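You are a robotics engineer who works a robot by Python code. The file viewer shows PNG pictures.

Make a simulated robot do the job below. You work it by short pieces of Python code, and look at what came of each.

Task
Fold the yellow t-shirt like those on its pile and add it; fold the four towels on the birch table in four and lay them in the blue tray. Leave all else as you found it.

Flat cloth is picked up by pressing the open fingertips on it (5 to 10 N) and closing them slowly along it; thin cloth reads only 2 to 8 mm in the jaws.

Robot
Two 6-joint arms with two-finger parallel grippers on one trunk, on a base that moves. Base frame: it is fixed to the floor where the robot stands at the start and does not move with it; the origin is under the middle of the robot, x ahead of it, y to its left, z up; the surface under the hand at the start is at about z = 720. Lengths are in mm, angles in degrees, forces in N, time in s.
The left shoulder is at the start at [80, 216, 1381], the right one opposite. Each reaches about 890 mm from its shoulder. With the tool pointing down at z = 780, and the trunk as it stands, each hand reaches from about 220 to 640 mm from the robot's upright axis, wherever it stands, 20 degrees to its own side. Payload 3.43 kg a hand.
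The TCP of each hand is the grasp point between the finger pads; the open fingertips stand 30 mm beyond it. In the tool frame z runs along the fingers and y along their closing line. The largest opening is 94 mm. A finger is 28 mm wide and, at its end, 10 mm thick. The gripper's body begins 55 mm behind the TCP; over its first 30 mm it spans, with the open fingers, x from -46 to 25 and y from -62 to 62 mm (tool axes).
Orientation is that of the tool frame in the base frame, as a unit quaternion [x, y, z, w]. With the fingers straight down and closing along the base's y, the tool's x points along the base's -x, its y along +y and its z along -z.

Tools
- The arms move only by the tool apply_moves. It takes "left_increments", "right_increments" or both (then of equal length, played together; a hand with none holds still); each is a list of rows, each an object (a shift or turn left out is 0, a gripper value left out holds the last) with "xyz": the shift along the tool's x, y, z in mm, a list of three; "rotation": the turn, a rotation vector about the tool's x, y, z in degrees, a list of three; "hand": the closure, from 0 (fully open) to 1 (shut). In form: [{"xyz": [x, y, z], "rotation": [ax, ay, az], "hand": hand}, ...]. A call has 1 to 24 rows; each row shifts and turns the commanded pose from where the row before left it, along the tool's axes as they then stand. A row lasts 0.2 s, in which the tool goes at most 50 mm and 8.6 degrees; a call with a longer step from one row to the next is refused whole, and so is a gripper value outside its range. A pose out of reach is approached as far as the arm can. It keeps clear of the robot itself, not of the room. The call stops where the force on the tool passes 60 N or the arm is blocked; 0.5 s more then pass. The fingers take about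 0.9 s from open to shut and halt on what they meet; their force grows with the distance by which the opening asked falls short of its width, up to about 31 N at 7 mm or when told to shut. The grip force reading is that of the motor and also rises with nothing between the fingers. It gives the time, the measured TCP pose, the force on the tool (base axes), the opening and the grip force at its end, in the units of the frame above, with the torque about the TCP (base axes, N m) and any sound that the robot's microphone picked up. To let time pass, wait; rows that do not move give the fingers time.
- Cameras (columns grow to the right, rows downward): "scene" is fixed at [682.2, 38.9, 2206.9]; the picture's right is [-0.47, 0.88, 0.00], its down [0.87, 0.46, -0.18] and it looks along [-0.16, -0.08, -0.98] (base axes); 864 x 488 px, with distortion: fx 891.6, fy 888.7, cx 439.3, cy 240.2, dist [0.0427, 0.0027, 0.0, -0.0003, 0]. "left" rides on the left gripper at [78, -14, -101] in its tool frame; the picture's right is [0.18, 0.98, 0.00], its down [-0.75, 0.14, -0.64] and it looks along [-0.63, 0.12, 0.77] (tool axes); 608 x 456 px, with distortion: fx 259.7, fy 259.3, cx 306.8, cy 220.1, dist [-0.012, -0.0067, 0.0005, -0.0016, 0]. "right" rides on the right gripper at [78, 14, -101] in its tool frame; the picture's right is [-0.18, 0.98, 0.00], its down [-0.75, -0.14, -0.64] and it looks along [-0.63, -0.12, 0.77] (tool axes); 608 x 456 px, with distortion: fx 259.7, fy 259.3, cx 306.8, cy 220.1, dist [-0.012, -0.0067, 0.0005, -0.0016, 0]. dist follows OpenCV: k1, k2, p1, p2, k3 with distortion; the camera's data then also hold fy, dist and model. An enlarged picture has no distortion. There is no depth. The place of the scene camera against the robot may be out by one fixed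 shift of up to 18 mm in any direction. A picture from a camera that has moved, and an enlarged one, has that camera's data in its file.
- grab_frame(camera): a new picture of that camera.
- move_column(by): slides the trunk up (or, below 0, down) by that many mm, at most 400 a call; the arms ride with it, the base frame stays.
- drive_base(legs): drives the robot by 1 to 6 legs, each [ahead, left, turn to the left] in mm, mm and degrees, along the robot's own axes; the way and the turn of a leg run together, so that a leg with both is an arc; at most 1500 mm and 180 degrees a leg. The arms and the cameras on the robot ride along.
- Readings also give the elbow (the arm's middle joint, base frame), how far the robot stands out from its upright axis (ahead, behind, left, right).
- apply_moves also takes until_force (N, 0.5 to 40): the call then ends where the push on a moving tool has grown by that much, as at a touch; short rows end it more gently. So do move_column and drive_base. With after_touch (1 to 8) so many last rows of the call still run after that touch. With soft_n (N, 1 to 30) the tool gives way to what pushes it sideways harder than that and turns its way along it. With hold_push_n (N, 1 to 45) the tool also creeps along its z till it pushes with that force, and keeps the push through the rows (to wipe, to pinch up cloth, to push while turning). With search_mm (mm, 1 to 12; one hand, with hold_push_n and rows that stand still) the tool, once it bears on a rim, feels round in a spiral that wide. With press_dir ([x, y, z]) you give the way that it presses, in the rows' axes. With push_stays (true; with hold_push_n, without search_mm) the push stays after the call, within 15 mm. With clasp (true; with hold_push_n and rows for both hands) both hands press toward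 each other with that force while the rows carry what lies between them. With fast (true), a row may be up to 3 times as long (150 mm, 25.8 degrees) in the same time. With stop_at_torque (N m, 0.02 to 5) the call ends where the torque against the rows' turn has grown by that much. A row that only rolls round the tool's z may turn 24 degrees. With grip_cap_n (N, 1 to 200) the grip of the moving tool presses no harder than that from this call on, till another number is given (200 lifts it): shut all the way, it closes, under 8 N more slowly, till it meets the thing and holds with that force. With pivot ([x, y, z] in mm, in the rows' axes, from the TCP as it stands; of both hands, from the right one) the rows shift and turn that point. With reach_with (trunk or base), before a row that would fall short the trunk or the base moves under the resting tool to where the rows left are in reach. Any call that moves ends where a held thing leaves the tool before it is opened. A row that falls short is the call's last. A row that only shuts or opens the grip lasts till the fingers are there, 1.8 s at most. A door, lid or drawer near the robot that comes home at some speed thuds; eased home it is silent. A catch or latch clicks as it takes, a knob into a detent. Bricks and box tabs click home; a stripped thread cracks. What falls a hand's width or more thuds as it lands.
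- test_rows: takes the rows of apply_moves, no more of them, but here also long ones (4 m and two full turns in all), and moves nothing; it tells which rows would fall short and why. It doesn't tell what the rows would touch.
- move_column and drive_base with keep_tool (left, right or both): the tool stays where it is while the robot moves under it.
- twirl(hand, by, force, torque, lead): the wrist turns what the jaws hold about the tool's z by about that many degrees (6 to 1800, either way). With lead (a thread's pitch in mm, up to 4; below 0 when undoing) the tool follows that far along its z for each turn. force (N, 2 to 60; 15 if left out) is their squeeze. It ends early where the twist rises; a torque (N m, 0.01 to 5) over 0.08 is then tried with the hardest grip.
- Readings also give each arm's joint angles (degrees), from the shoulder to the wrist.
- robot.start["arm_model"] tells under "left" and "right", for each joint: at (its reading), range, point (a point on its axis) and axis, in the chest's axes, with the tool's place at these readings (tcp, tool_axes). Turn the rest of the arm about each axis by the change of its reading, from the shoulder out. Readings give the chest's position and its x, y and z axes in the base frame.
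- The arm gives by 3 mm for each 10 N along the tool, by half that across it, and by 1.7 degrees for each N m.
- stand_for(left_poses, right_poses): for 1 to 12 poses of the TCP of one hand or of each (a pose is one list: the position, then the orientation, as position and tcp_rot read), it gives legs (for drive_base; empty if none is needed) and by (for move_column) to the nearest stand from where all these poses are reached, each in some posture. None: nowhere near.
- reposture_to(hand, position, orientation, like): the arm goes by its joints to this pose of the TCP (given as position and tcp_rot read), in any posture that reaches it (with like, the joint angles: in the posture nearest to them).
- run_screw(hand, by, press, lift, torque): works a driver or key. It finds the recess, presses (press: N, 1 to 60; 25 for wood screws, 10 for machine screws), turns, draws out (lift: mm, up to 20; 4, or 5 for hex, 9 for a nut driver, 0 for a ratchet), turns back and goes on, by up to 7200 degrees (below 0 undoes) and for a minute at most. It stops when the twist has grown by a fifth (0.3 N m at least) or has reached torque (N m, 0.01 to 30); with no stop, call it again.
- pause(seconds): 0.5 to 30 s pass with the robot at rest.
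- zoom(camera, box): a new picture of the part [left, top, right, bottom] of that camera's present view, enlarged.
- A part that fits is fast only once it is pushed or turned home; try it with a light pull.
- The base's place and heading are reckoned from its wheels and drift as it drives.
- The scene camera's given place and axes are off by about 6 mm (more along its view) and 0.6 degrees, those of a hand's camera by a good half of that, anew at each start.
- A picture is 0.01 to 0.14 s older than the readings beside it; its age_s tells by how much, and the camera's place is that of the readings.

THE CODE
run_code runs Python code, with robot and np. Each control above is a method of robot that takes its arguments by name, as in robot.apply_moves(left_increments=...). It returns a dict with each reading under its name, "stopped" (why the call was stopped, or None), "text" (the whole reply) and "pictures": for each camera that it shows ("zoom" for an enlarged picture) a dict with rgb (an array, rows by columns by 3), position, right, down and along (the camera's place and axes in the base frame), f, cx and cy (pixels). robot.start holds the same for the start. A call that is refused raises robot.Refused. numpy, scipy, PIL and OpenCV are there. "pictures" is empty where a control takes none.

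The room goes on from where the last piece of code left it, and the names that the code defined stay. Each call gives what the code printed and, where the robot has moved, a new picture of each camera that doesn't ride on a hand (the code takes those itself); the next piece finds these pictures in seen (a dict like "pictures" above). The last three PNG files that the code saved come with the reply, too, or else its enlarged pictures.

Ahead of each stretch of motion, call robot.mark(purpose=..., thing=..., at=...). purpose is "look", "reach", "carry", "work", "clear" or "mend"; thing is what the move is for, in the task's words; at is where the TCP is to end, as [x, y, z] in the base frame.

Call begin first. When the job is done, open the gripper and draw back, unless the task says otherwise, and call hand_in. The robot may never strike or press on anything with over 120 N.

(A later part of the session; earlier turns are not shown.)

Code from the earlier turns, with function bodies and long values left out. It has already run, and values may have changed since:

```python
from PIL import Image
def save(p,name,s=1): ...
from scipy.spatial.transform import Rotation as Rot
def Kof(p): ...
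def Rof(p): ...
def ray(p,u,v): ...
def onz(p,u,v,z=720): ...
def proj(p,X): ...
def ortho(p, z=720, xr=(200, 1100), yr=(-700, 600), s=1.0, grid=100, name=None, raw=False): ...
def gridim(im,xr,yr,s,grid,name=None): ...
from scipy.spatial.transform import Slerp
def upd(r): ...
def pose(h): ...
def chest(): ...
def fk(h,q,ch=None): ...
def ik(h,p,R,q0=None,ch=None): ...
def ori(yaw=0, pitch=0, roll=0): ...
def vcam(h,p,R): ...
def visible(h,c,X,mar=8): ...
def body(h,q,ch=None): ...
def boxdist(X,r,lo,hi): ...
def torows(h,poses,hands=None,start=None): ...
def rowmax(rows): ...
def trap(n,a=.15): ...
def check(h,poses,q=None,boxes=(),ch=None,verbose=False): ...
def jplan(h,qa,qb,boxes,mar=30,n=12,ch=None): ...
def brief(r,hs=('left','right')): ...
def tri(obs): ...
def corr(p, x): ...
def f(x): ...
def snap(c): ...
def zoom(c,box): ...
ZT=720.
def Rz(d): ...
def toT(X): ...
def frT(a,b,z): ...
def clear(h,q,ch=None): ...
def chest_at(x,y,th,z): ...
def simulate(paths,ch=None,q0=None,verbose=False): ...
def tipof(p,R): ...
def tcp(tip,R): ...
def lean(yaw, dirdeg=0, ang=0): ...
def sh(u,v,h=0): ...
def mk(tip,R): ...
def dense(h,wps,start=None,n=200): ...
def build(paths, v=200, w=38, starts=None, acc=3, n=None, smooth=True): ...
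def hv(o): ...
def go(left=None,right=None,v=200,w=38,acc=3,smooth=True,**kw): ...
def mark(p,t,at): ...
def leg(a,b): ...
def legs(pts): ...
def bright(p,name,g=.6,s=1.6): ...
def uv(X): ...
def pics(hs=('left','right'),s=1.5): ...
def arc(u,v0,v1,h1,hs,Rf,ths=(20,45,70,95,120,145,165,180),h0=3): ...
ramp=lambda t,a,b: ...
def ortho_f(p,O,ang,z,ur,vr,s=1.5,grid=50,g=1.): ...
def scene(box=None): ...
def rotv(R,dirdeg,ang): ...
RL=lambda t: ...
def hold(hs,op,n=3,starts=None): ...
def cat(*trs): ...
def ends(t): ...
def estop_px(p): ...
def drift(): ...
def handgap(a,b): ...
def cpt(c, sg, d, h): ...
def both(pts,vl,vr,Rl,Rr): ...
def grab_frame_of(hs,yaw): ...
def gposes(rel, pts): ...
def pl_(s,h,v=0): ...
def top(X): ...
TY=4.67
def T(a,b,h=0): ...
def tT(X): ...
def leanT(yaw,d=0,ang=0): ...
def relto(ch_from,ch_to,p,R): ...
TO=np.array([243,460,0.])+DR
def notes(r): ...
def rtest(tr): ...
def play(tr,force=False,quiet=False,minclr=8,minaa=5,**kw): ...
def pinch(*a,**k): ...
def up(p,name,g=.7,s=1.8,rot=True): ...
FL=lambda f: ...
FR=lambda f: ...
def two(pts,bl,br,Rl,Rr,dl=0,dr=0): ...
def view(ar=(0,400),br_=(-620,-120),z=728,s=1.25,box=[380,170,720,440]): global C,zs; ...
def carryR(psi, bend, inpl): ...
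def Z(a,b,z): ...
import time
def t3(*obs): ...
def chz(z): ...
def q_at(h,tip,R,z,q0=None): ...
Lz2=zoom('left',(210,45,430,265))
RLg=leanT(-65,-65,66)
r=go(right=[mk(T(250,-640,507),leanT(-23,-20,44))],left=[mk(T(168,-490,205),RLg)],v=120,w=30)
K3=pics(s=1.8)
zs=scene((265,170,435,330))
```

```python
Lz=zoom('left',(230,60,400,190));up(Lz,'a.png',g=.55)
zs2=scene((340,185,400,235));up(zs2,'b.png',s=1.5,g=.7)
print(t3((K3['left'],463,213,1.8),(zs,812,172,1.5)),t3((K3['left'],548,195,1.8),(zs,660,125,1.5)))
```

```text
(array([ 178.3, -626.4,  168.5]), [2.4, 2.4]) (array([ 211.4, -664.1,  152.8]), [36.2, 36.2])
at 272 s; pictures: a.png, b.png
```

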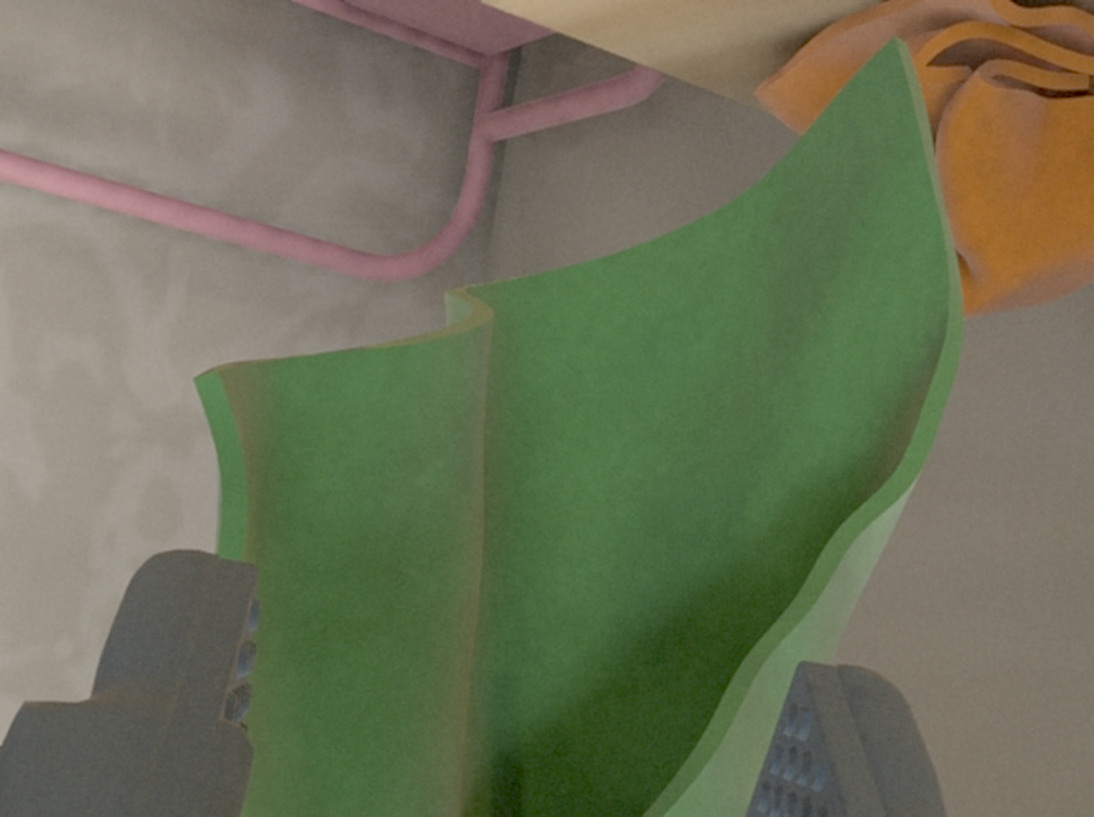

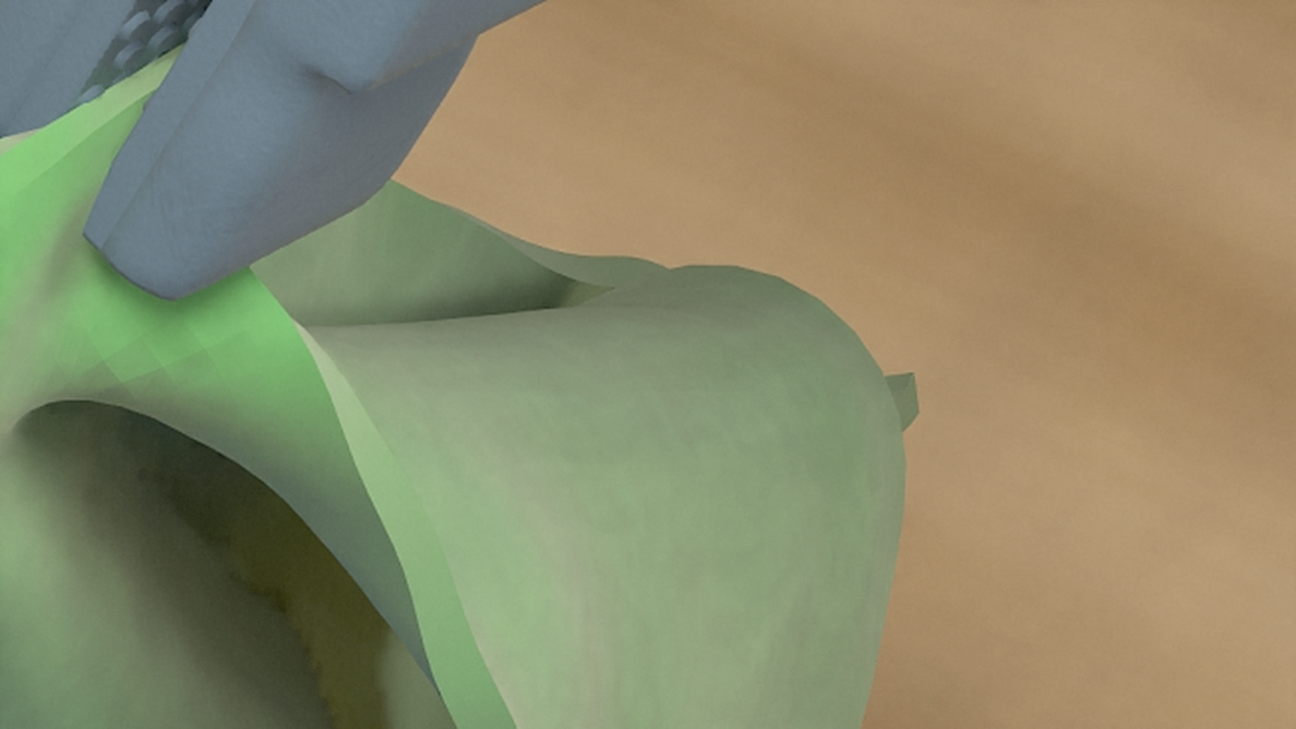

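```python
RLg=leanT(-60,-60,68)
tgt=T(196,-650,177)
mark('reach','green towel: second corner',tcp(tgt,RLg))
r=go(left=[mk(T(166,-590,197),leanT(-61,-61,68)),mk(tgt,RLg)],v=130,w=30);brief(r,('left',))
Lz=zoom('left',(215,90,395,225));up(Lz,'a.png',g=.55)
zs2=scene((320,165,440,255));up(zs2,'b.png',s=1.5,g=.7)
```

```text
{'left': (0.0, 7.0, (125, 'table', 8))} arms 189 rows 9
t 274.3 stopped None
  left [ 474.9 -149.1  908.2] F [2.5, 2.9, 3.8] open 47.9 g 0.1 q [-27.5  -4.1   0.   71.   85.8 -29.5 -98.5]
  chest [38.1, -102.1, 1508.6]
at 274 s; pictures: scene, a.png, b.png
```

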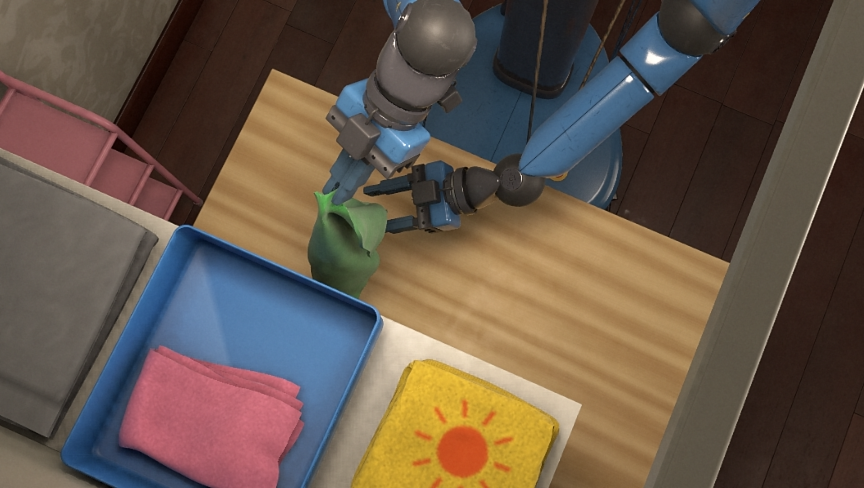

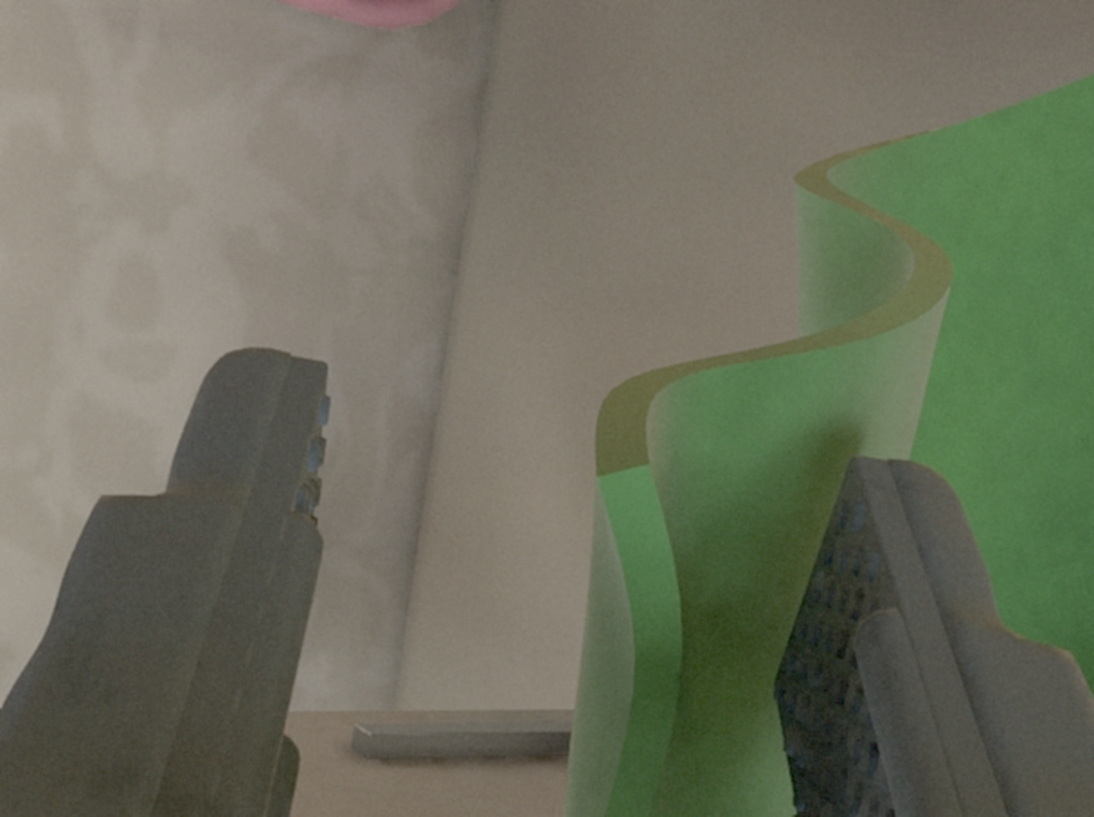

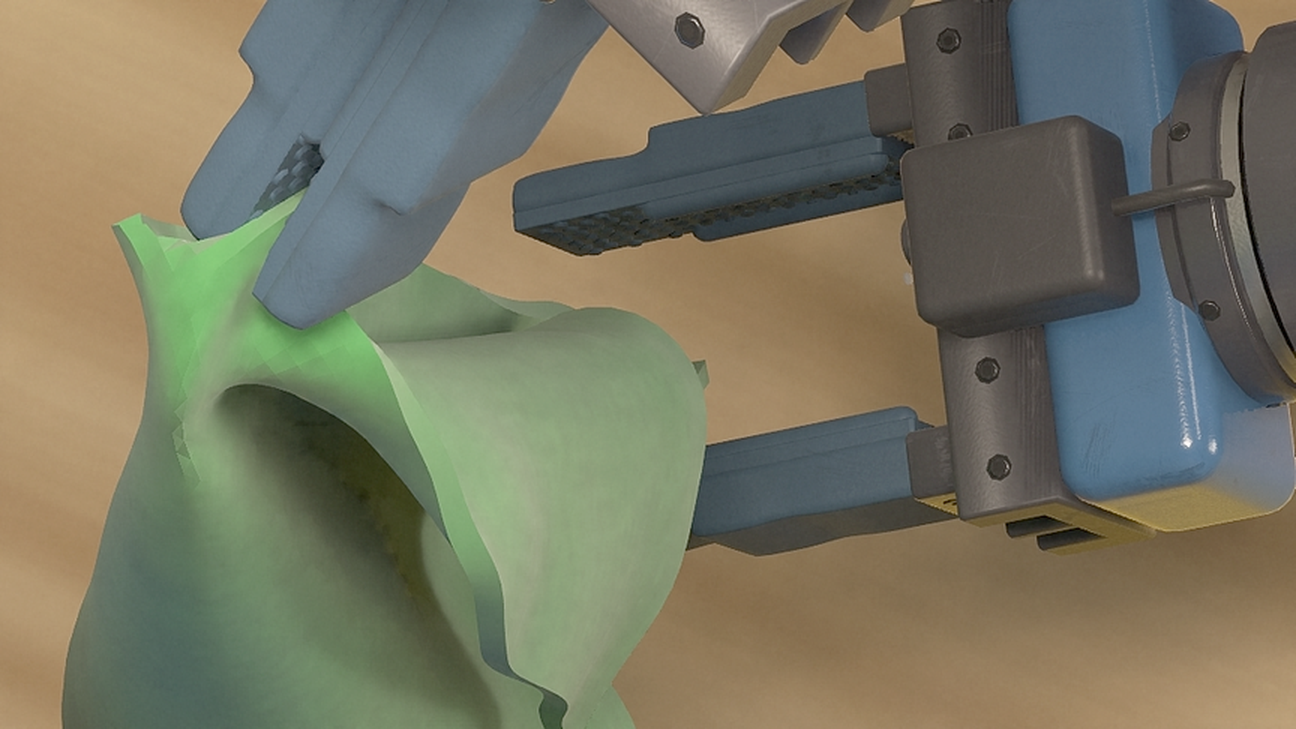

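```python
t0=tipof(*pose('left'));t1=t0+(T(np.cos(np.radians(30)),np.sin(np.radians(30)),0)-T(0,0,0))*12
tr={'left':[mk(t0+(t1-t0)*min(1,k/4),RLg)+(max(0,48*(1-k/5)),) for k in range(1,8)]}
r=play(tr);brief(r,('left',))
Lz=zoom('left',(215,90,395,225));up(Lz,'a.png',g=.55)
zs2=scene((320,165,440,255));up(zs2,'b.png',s=1.5,g=.7)
print(tT(tipof(*pose('left'))),np.linalg.norm(tipof(*pose('left'))-tipof(*pose('right'))))
```

```text
{'left': (0.0, 1.0, (125, 'table', 0))} arms 201 rows 7
t 276.7 stopped None
  left [ 485.4 -142.3  908. ] F [0.3, 3.6, 1.9] open 7.3 g 24.5 q [-25.2  -2.7   0.   69.5  85.  -32.2 -98.5]
  chest [37.9, -102.0, 1508.6]
[ 206.8 -644.2  176.7] 332.9051515042324
at 277 s; pictures: scene, a.png, b.png
```

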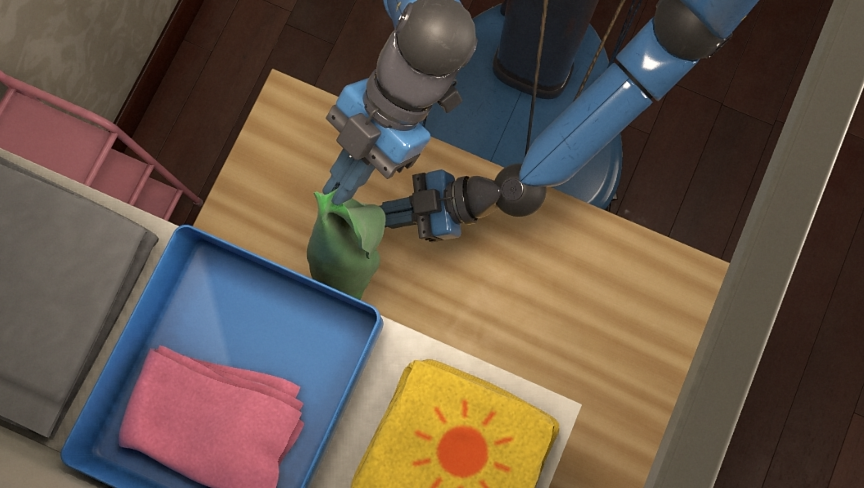

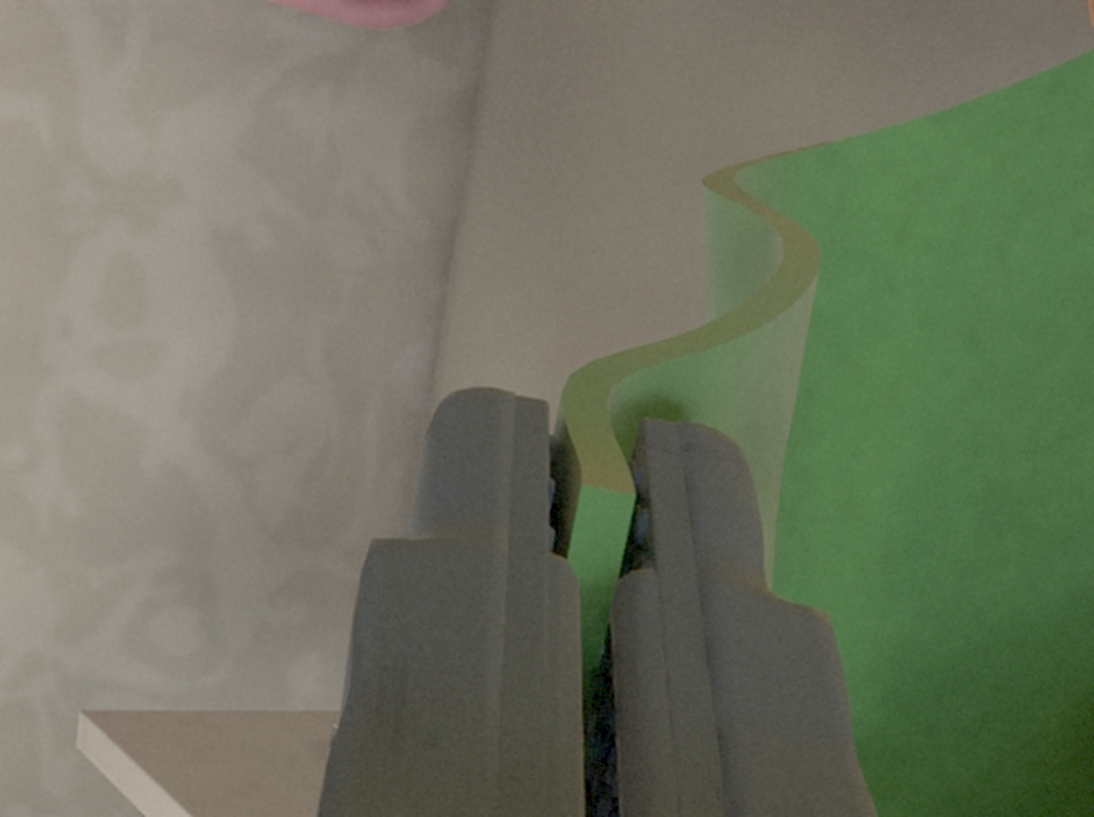

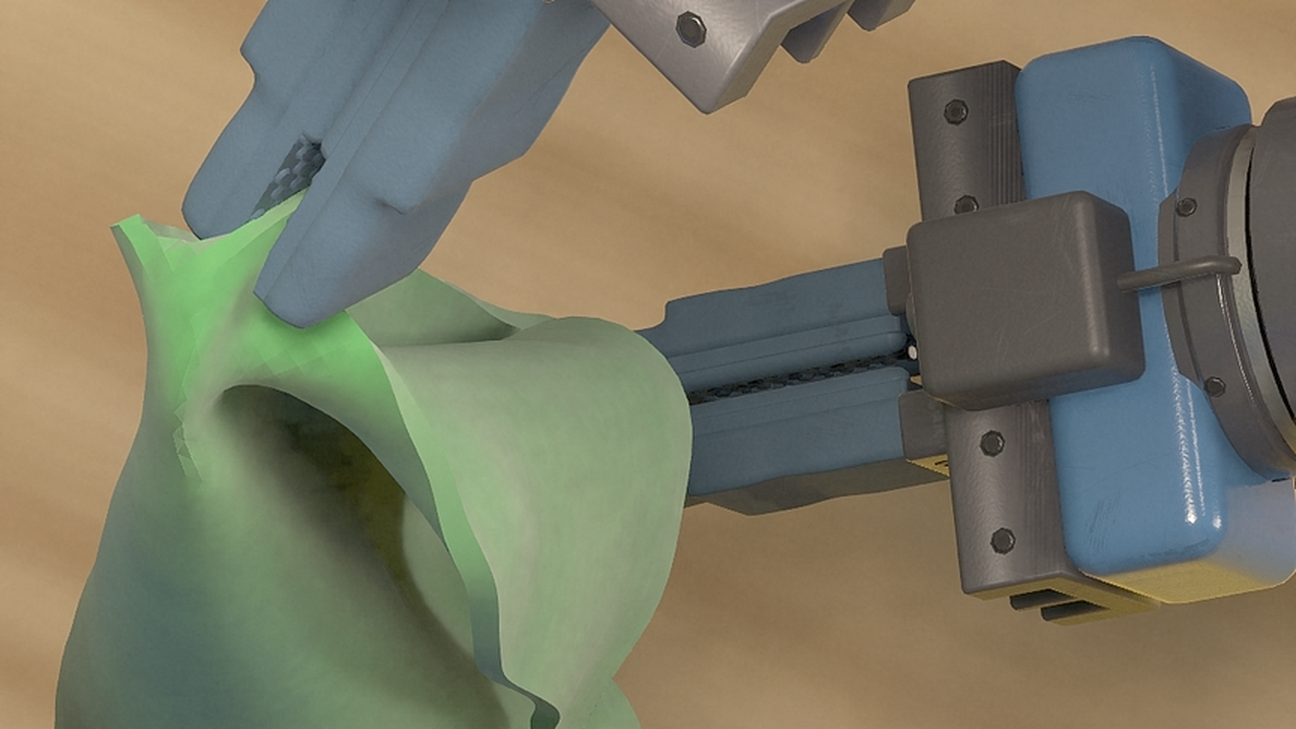

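```python
g=robot.grab_frame(camera='left');print({k:v for k,v in g.items() if k not in('pictures','text')});print(g['text'][:600])
Lz=zoom('left',(215,90,395,225));up(Lz,'a.png',g=.55)
```

```text
{'stopped': None, 'taken': ''}
taken
at 277 s; pictures: a.png
```

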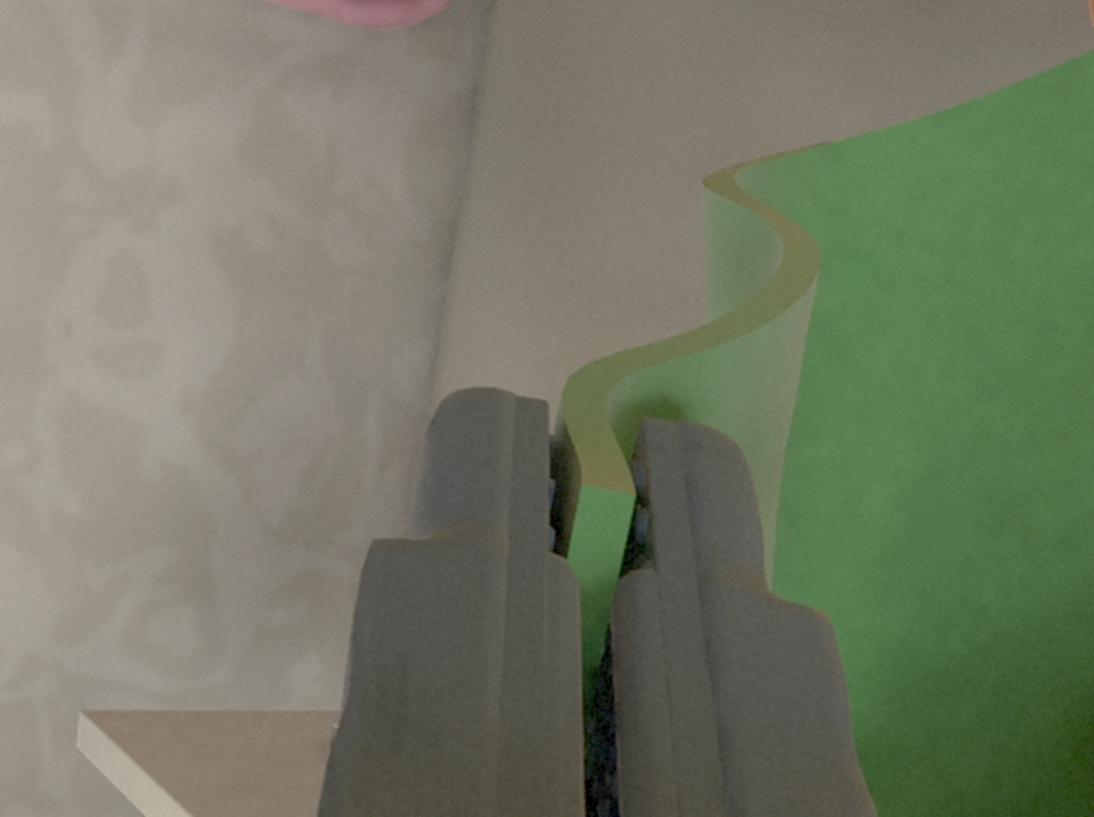

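```python
def FRg(f,yaw=-160): return rotv(leanT(yaw,90,10),TY,f)
def spread(Lend,Rend,RLe,Rmid,D=333,n=4):
    tl=tipof(*pose('left'));trr=tipof(*pose('right'));c0=(tl+trr)/2;c1=(Lend+Rend)/2
    d0=(tl-trr);l0=np.linalg.norm(d0);d1=(Lend-Rend);l1=np.linalg.norm(d1);d0/=l0;d1/=l1
    om=np.arccos(d0@d1);sl=Slerp([0,1],Rot.from_matrix([pose('left')[1],RLe]));P={'left':[],'right':[]}
    for k in range(1,n+1):
        s=k/n;d=(np.sin((1-s)*om)*d0+np.sin(s*om)*d1)/np.sin(om);l=l0+(l1-l0)*s-22*np.sin(np.pi*s);c=c0+(c1-c0)*s
        P['left'].append(mk(c+d*l/2,sl(s).as_matrix())+(0,));P['right'].append(mk(c-d*l/2,Rmid[k-1])+(0,))
    return P
bl,br=-432,-765
Rend=FRg(24)
Rm=[leanT(-60,-10,42),leanT(-98,2,36),leanT(-132,14,30),Rend]
P=spread(T(125,bl,300),T(125,br,300),FL(24),Rm)
tr=build(P,v=150,w=38);rep,aa,qs=simulate(tr);print(rep,aa,qs,rtest(tr))
pts=[(100,222,22),(132,185,22),(210,112,22),(282,50,22),(318,28,22),(300,68,22),(255,102,22),(200,100,22),(152,66,22),(128,20,22)]
tr2=build(two(pts,bl,br,FL,FRg),v=150,starts=ends(tr));rep,aa,qs2=simulate(tr2,q0=qs);print(rep,aa,qs2,rtest(cat(tr,tr2)))
```

```text
{'left': {'err': np.float64(0.0), 'dq': np.float64(5.9), 'clr': (127, 'table', 0)}, 'right': {'err': np.float64(0.0), 'dq': np.float64(6.9), 'clr': (79, 'trayF', 0)}} 207 {'left': array([-13. , -22.6,   0. , 131.6,   8.5, -82.7, -79. ]), 'right': array([ 12.8, -22.6,   0. , 132.1,  15. , -88.3, 147.3])} every row is in reach
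{'left': {'err': np.float64(0.0), 'dq': np.float64(26.3), 'clr': (60, 'table', 23)}, 'right': {'err': np.float64(0.0), 'dq': np.float64(23.6), 'clr': (69, 'table', 23)}} 249 {'left': array([-12.4, -11.5,   0. ,  70.6,  15.7, -35.7, -91.1]), 'right': array([ 12.2, -11.9,   0. ,  71.7,  21.7, -42.3, 131.8])} every row is in reach
at 277 s; pictures: scene
```

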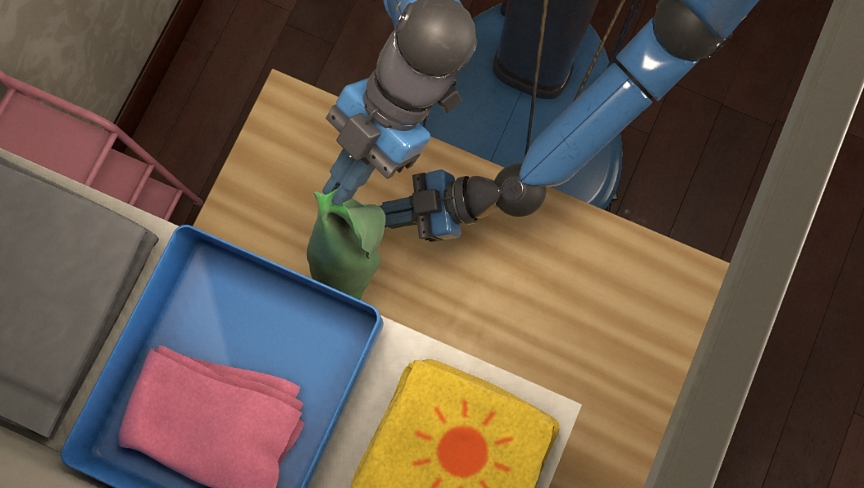

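```python
def FRg(f,yaw=-180): return rotv(leanT(yaw,90,10),TY,f)
Rm=[leanT(-66,-10,42),leanT(-108,2,36),leanT(-148,14,30),FRg(24)]
P=spread(T(115,bl,275),T(115,br,275),FL(24),Rm)
tr=build(P,v=150,w=40)
mark('work','green towel: spread by two corners',P['left'][-1][0])
r=play(tr);brief(r)
time.sleep(.8)
K4=pics(s=1.8);zs=scene((250,60,560,260));up(zs,'c.png',s=1.5,g=.7)
```

```text
{'left': (0.0, 5.4, (127, 'table', 0)), 'right': (0.0, 7.7, (79, 'trayF', 0))} arms 207 rows 23
t 281.7 stopped None
  left [ 379.1   45.8 1020.9] F [-0.5, 1.7, 1.3] open 7.0 g 24.3 q [-13.4 -25.4   0.  128.7   8.5 -76.8 -79.3]
  right [ 407.2 -299.2 1021.5] F [-0.9, 0.3, 1.2] open 3.6 g 31.4 q [ 13.7 -25.3   0.  129.2  15.7 -83.  165.1]
  chest [37.9, -102.0, 1508.6]
at 284 s; pictures: scene, a.png, b.png, c.png
```

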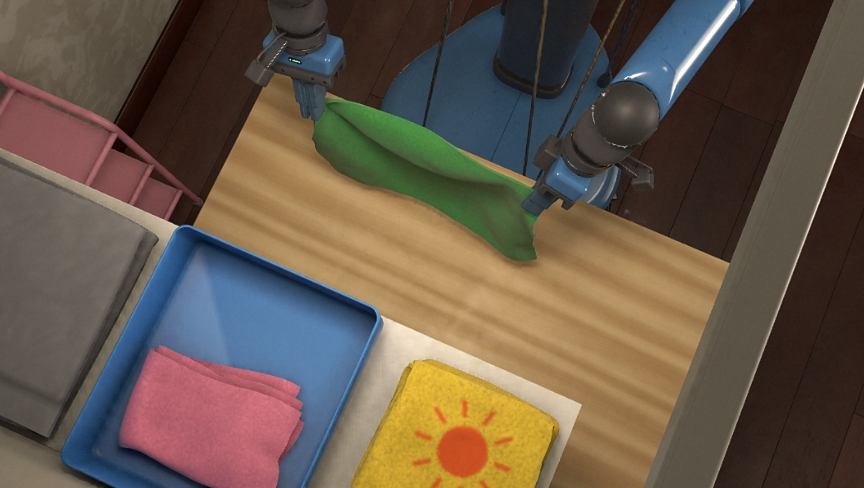

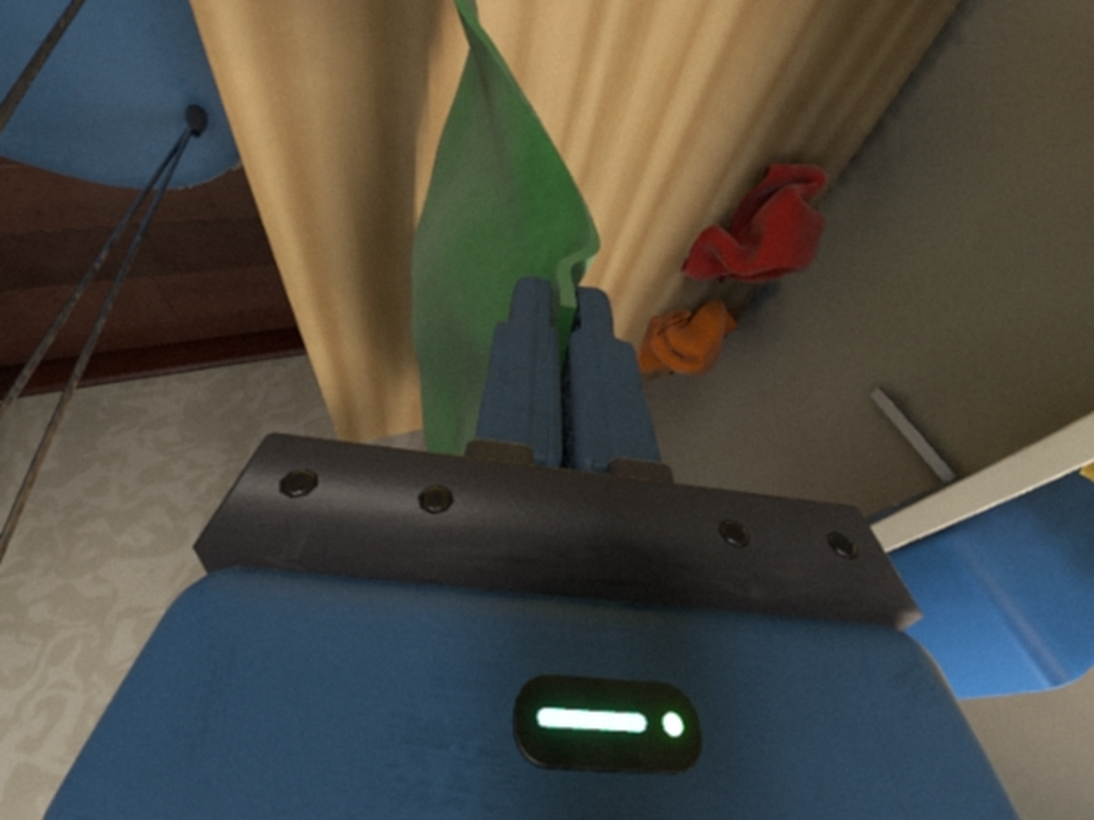

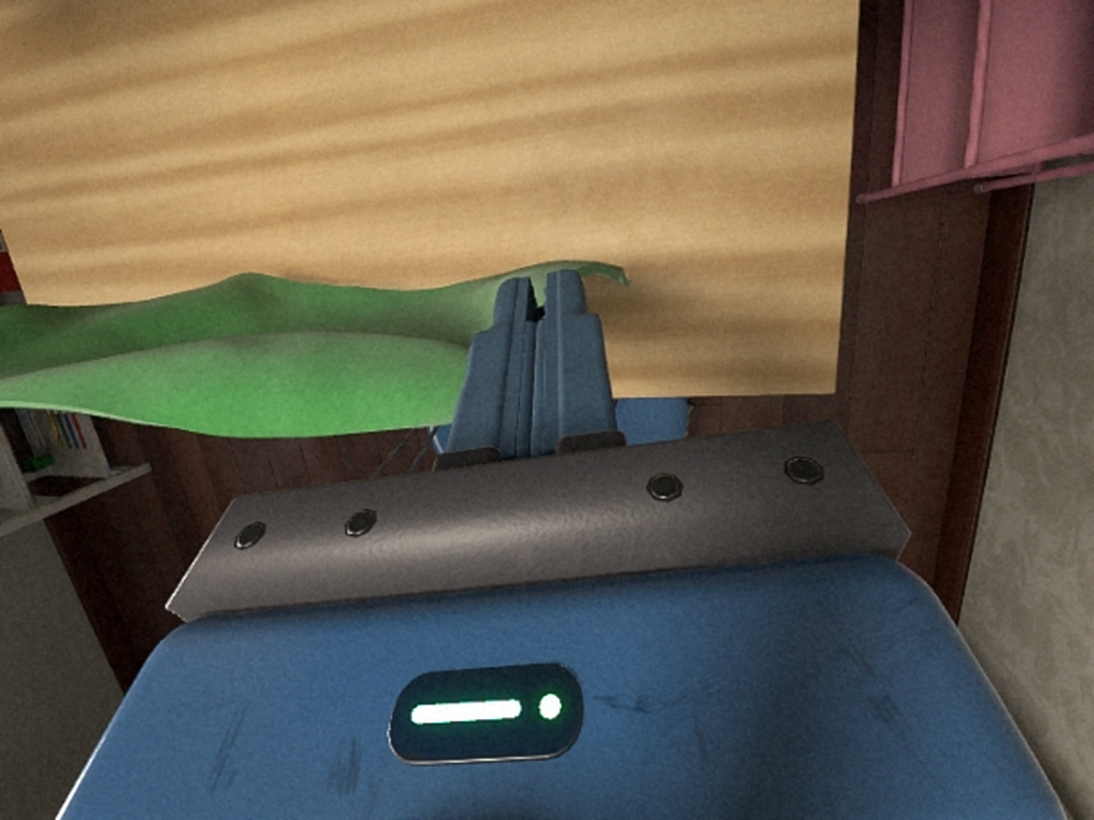

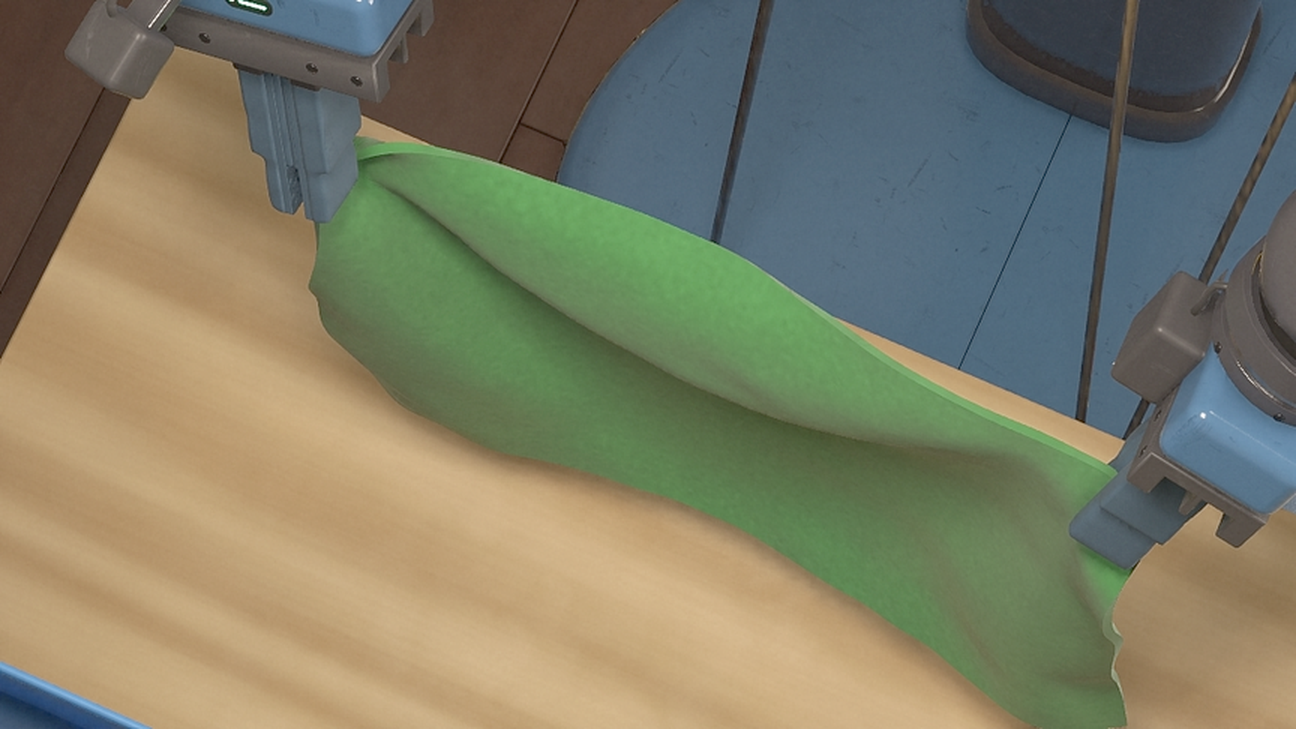

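```python
zs=scene((290,80,570,280));up(zs,'c.png',s=1.5,g=.7)
Lz=zoom('left',(200,0,400,170));up(Lz,'a.png',g=.6)
Rz_=zoom('right',(220,100,400,260));up(Rz_,'b.png',g=.6)
for h in('left','right'): print(tT(tipof(*pose(h))))
```

```text
[ 114.3 -431.3  274.3]
[ 114.4 -764.8  274.5]
at 286 s; pictures: c.png, a.png, b.png
```

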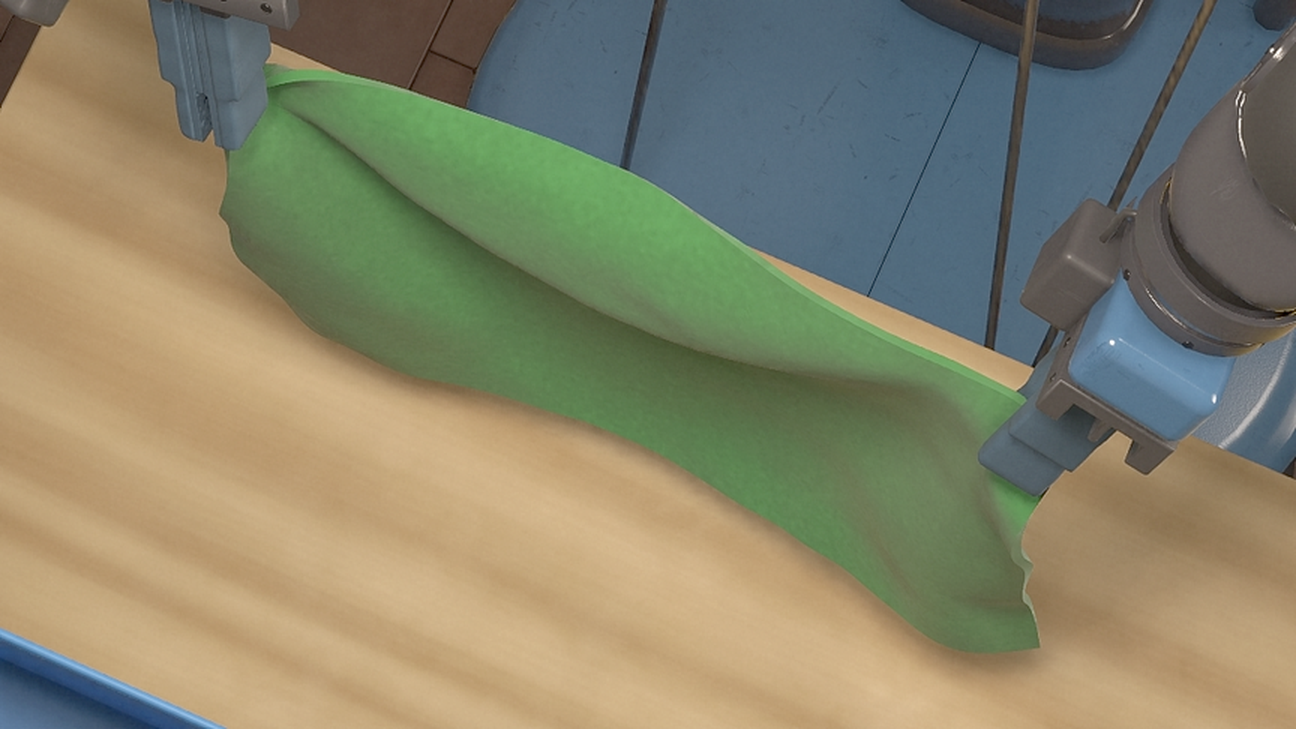

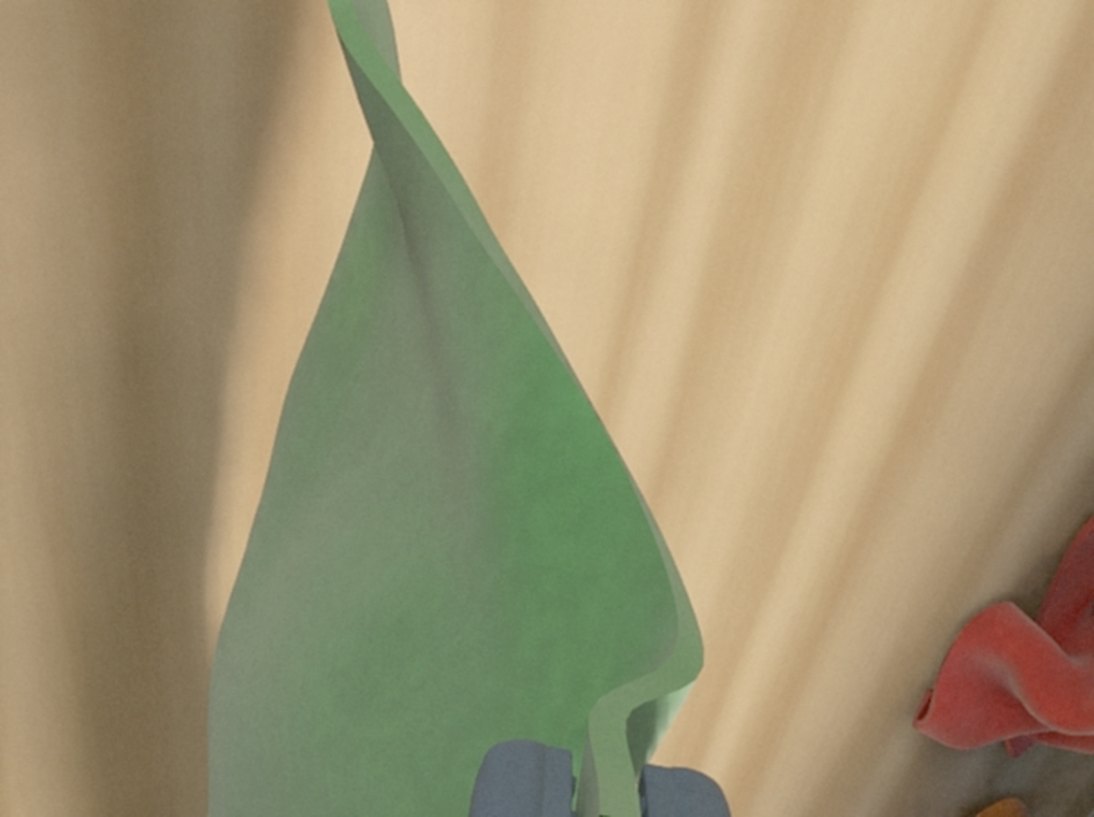

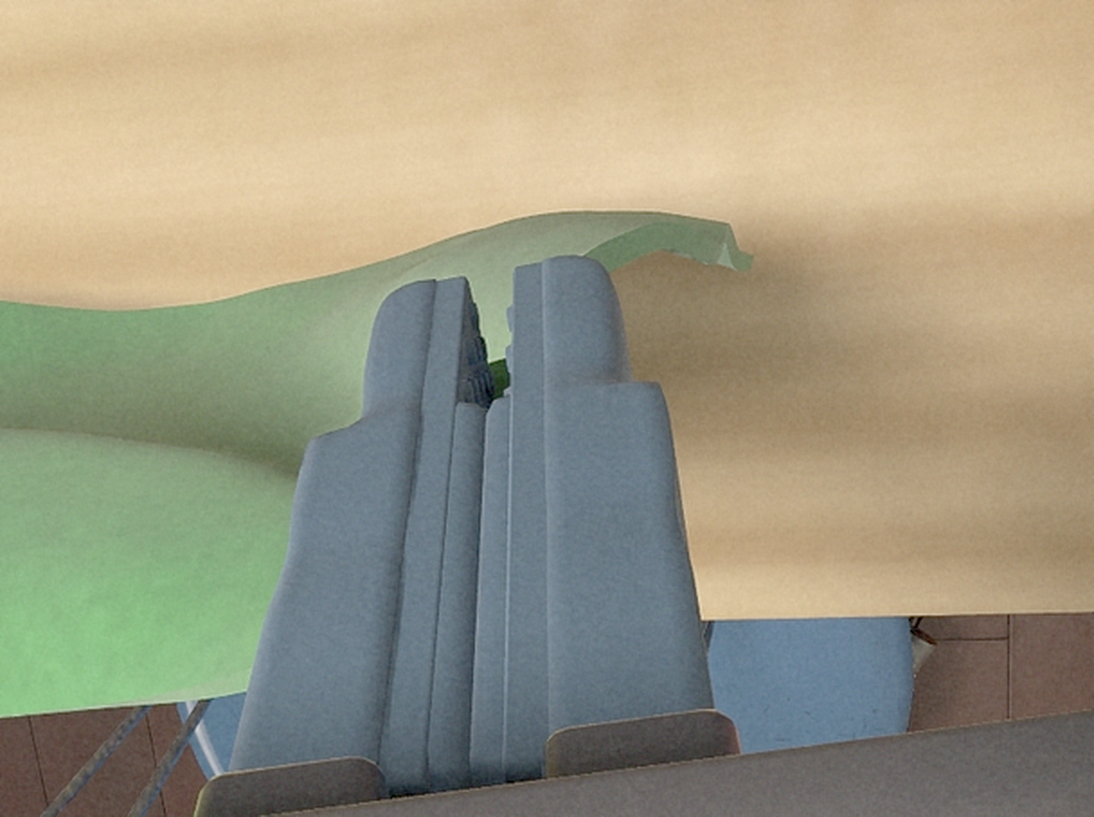

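```python
print(t3((Rz_,752,262,1.8),(zs,221,213,1.5)),t3((Rz_,752,262,1.8),(zs,226,152,1.5)))
for h in(30,45,60): print(tT(onz(zs,1040/1.5,648/1.5,ZT+h)).round(0),tT(onz(Rz_,752/1.8,262/1.8,ZT+h)).round(0))
for u,v in[(268,68),(400,88),(640,175),(850,312),(1022,395)]: print(tT(onz(zs,u/1.5,v/1.5,ZT+285)).round(0))
```

```text
(array([ 120.6, -780. ,  151.8]), [1.8, 1.8]) (array([ 115.4, -779.9,  206.1]), [10.2, 10.2])
[ 127. -382.   30.] [ 118. -771.   30.]
[ 130. -383.   45.] [ 118. -773.   45.]
[ 133. -383.   60.] [ 119. -774.   60.]
[  88. -754.  285.]
[  75. -704.  285.]
[  69. -605.  285.]
[  86. -510.  285.]
[  90. -437.  285.]
at 286 s; pictures: none, as the robot has not moved
```

```python
bl,br=-428,-769
pts=[(104,240,24),(104,218,24),(134,183,25),(210,112,27),(282,50,30),(318,28,32)]
P=two(pts,bl,br,FL,FRg);tr=build(P,v=150)
mark('work','green towel: lay out flat',P['left'][-1][0])
r=play(tr);brief(r)
sc=scene((250,110,560,340));im=ortho_f(sc,TO,TY,ZT+4,(30,360),(-840,-340),s=2.2,grid=50,g=.7);Image.fromarray(im).save('c.png')
K5=pics(s=1.8)
```

```text
{'left': (0.0, 12.3, (52, 'table', 13)), 'right': (0.0, 12.0, (57, 'table', 13))} arms 250 rows 14
t 289.4 stopped None
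  left [578.7  64.8 773.1] F [2.2, 1.3, 1.9] open 7.0 g 24.2 q [  -6.6   19.2    0.    29.8   33.8  -18.8 -116.5]
  right [ 606.7 -287.   773.3] F [-1.4, -0.2, 2.1] open 3.6 g 31.2 q [  7.7  18.1   0.   32.4  36.5 -24.1 139.3]
  chest [38.1, -102.0, 1508.6]
at 290 s; pictures: scene, c.png, a.png, b.png
```

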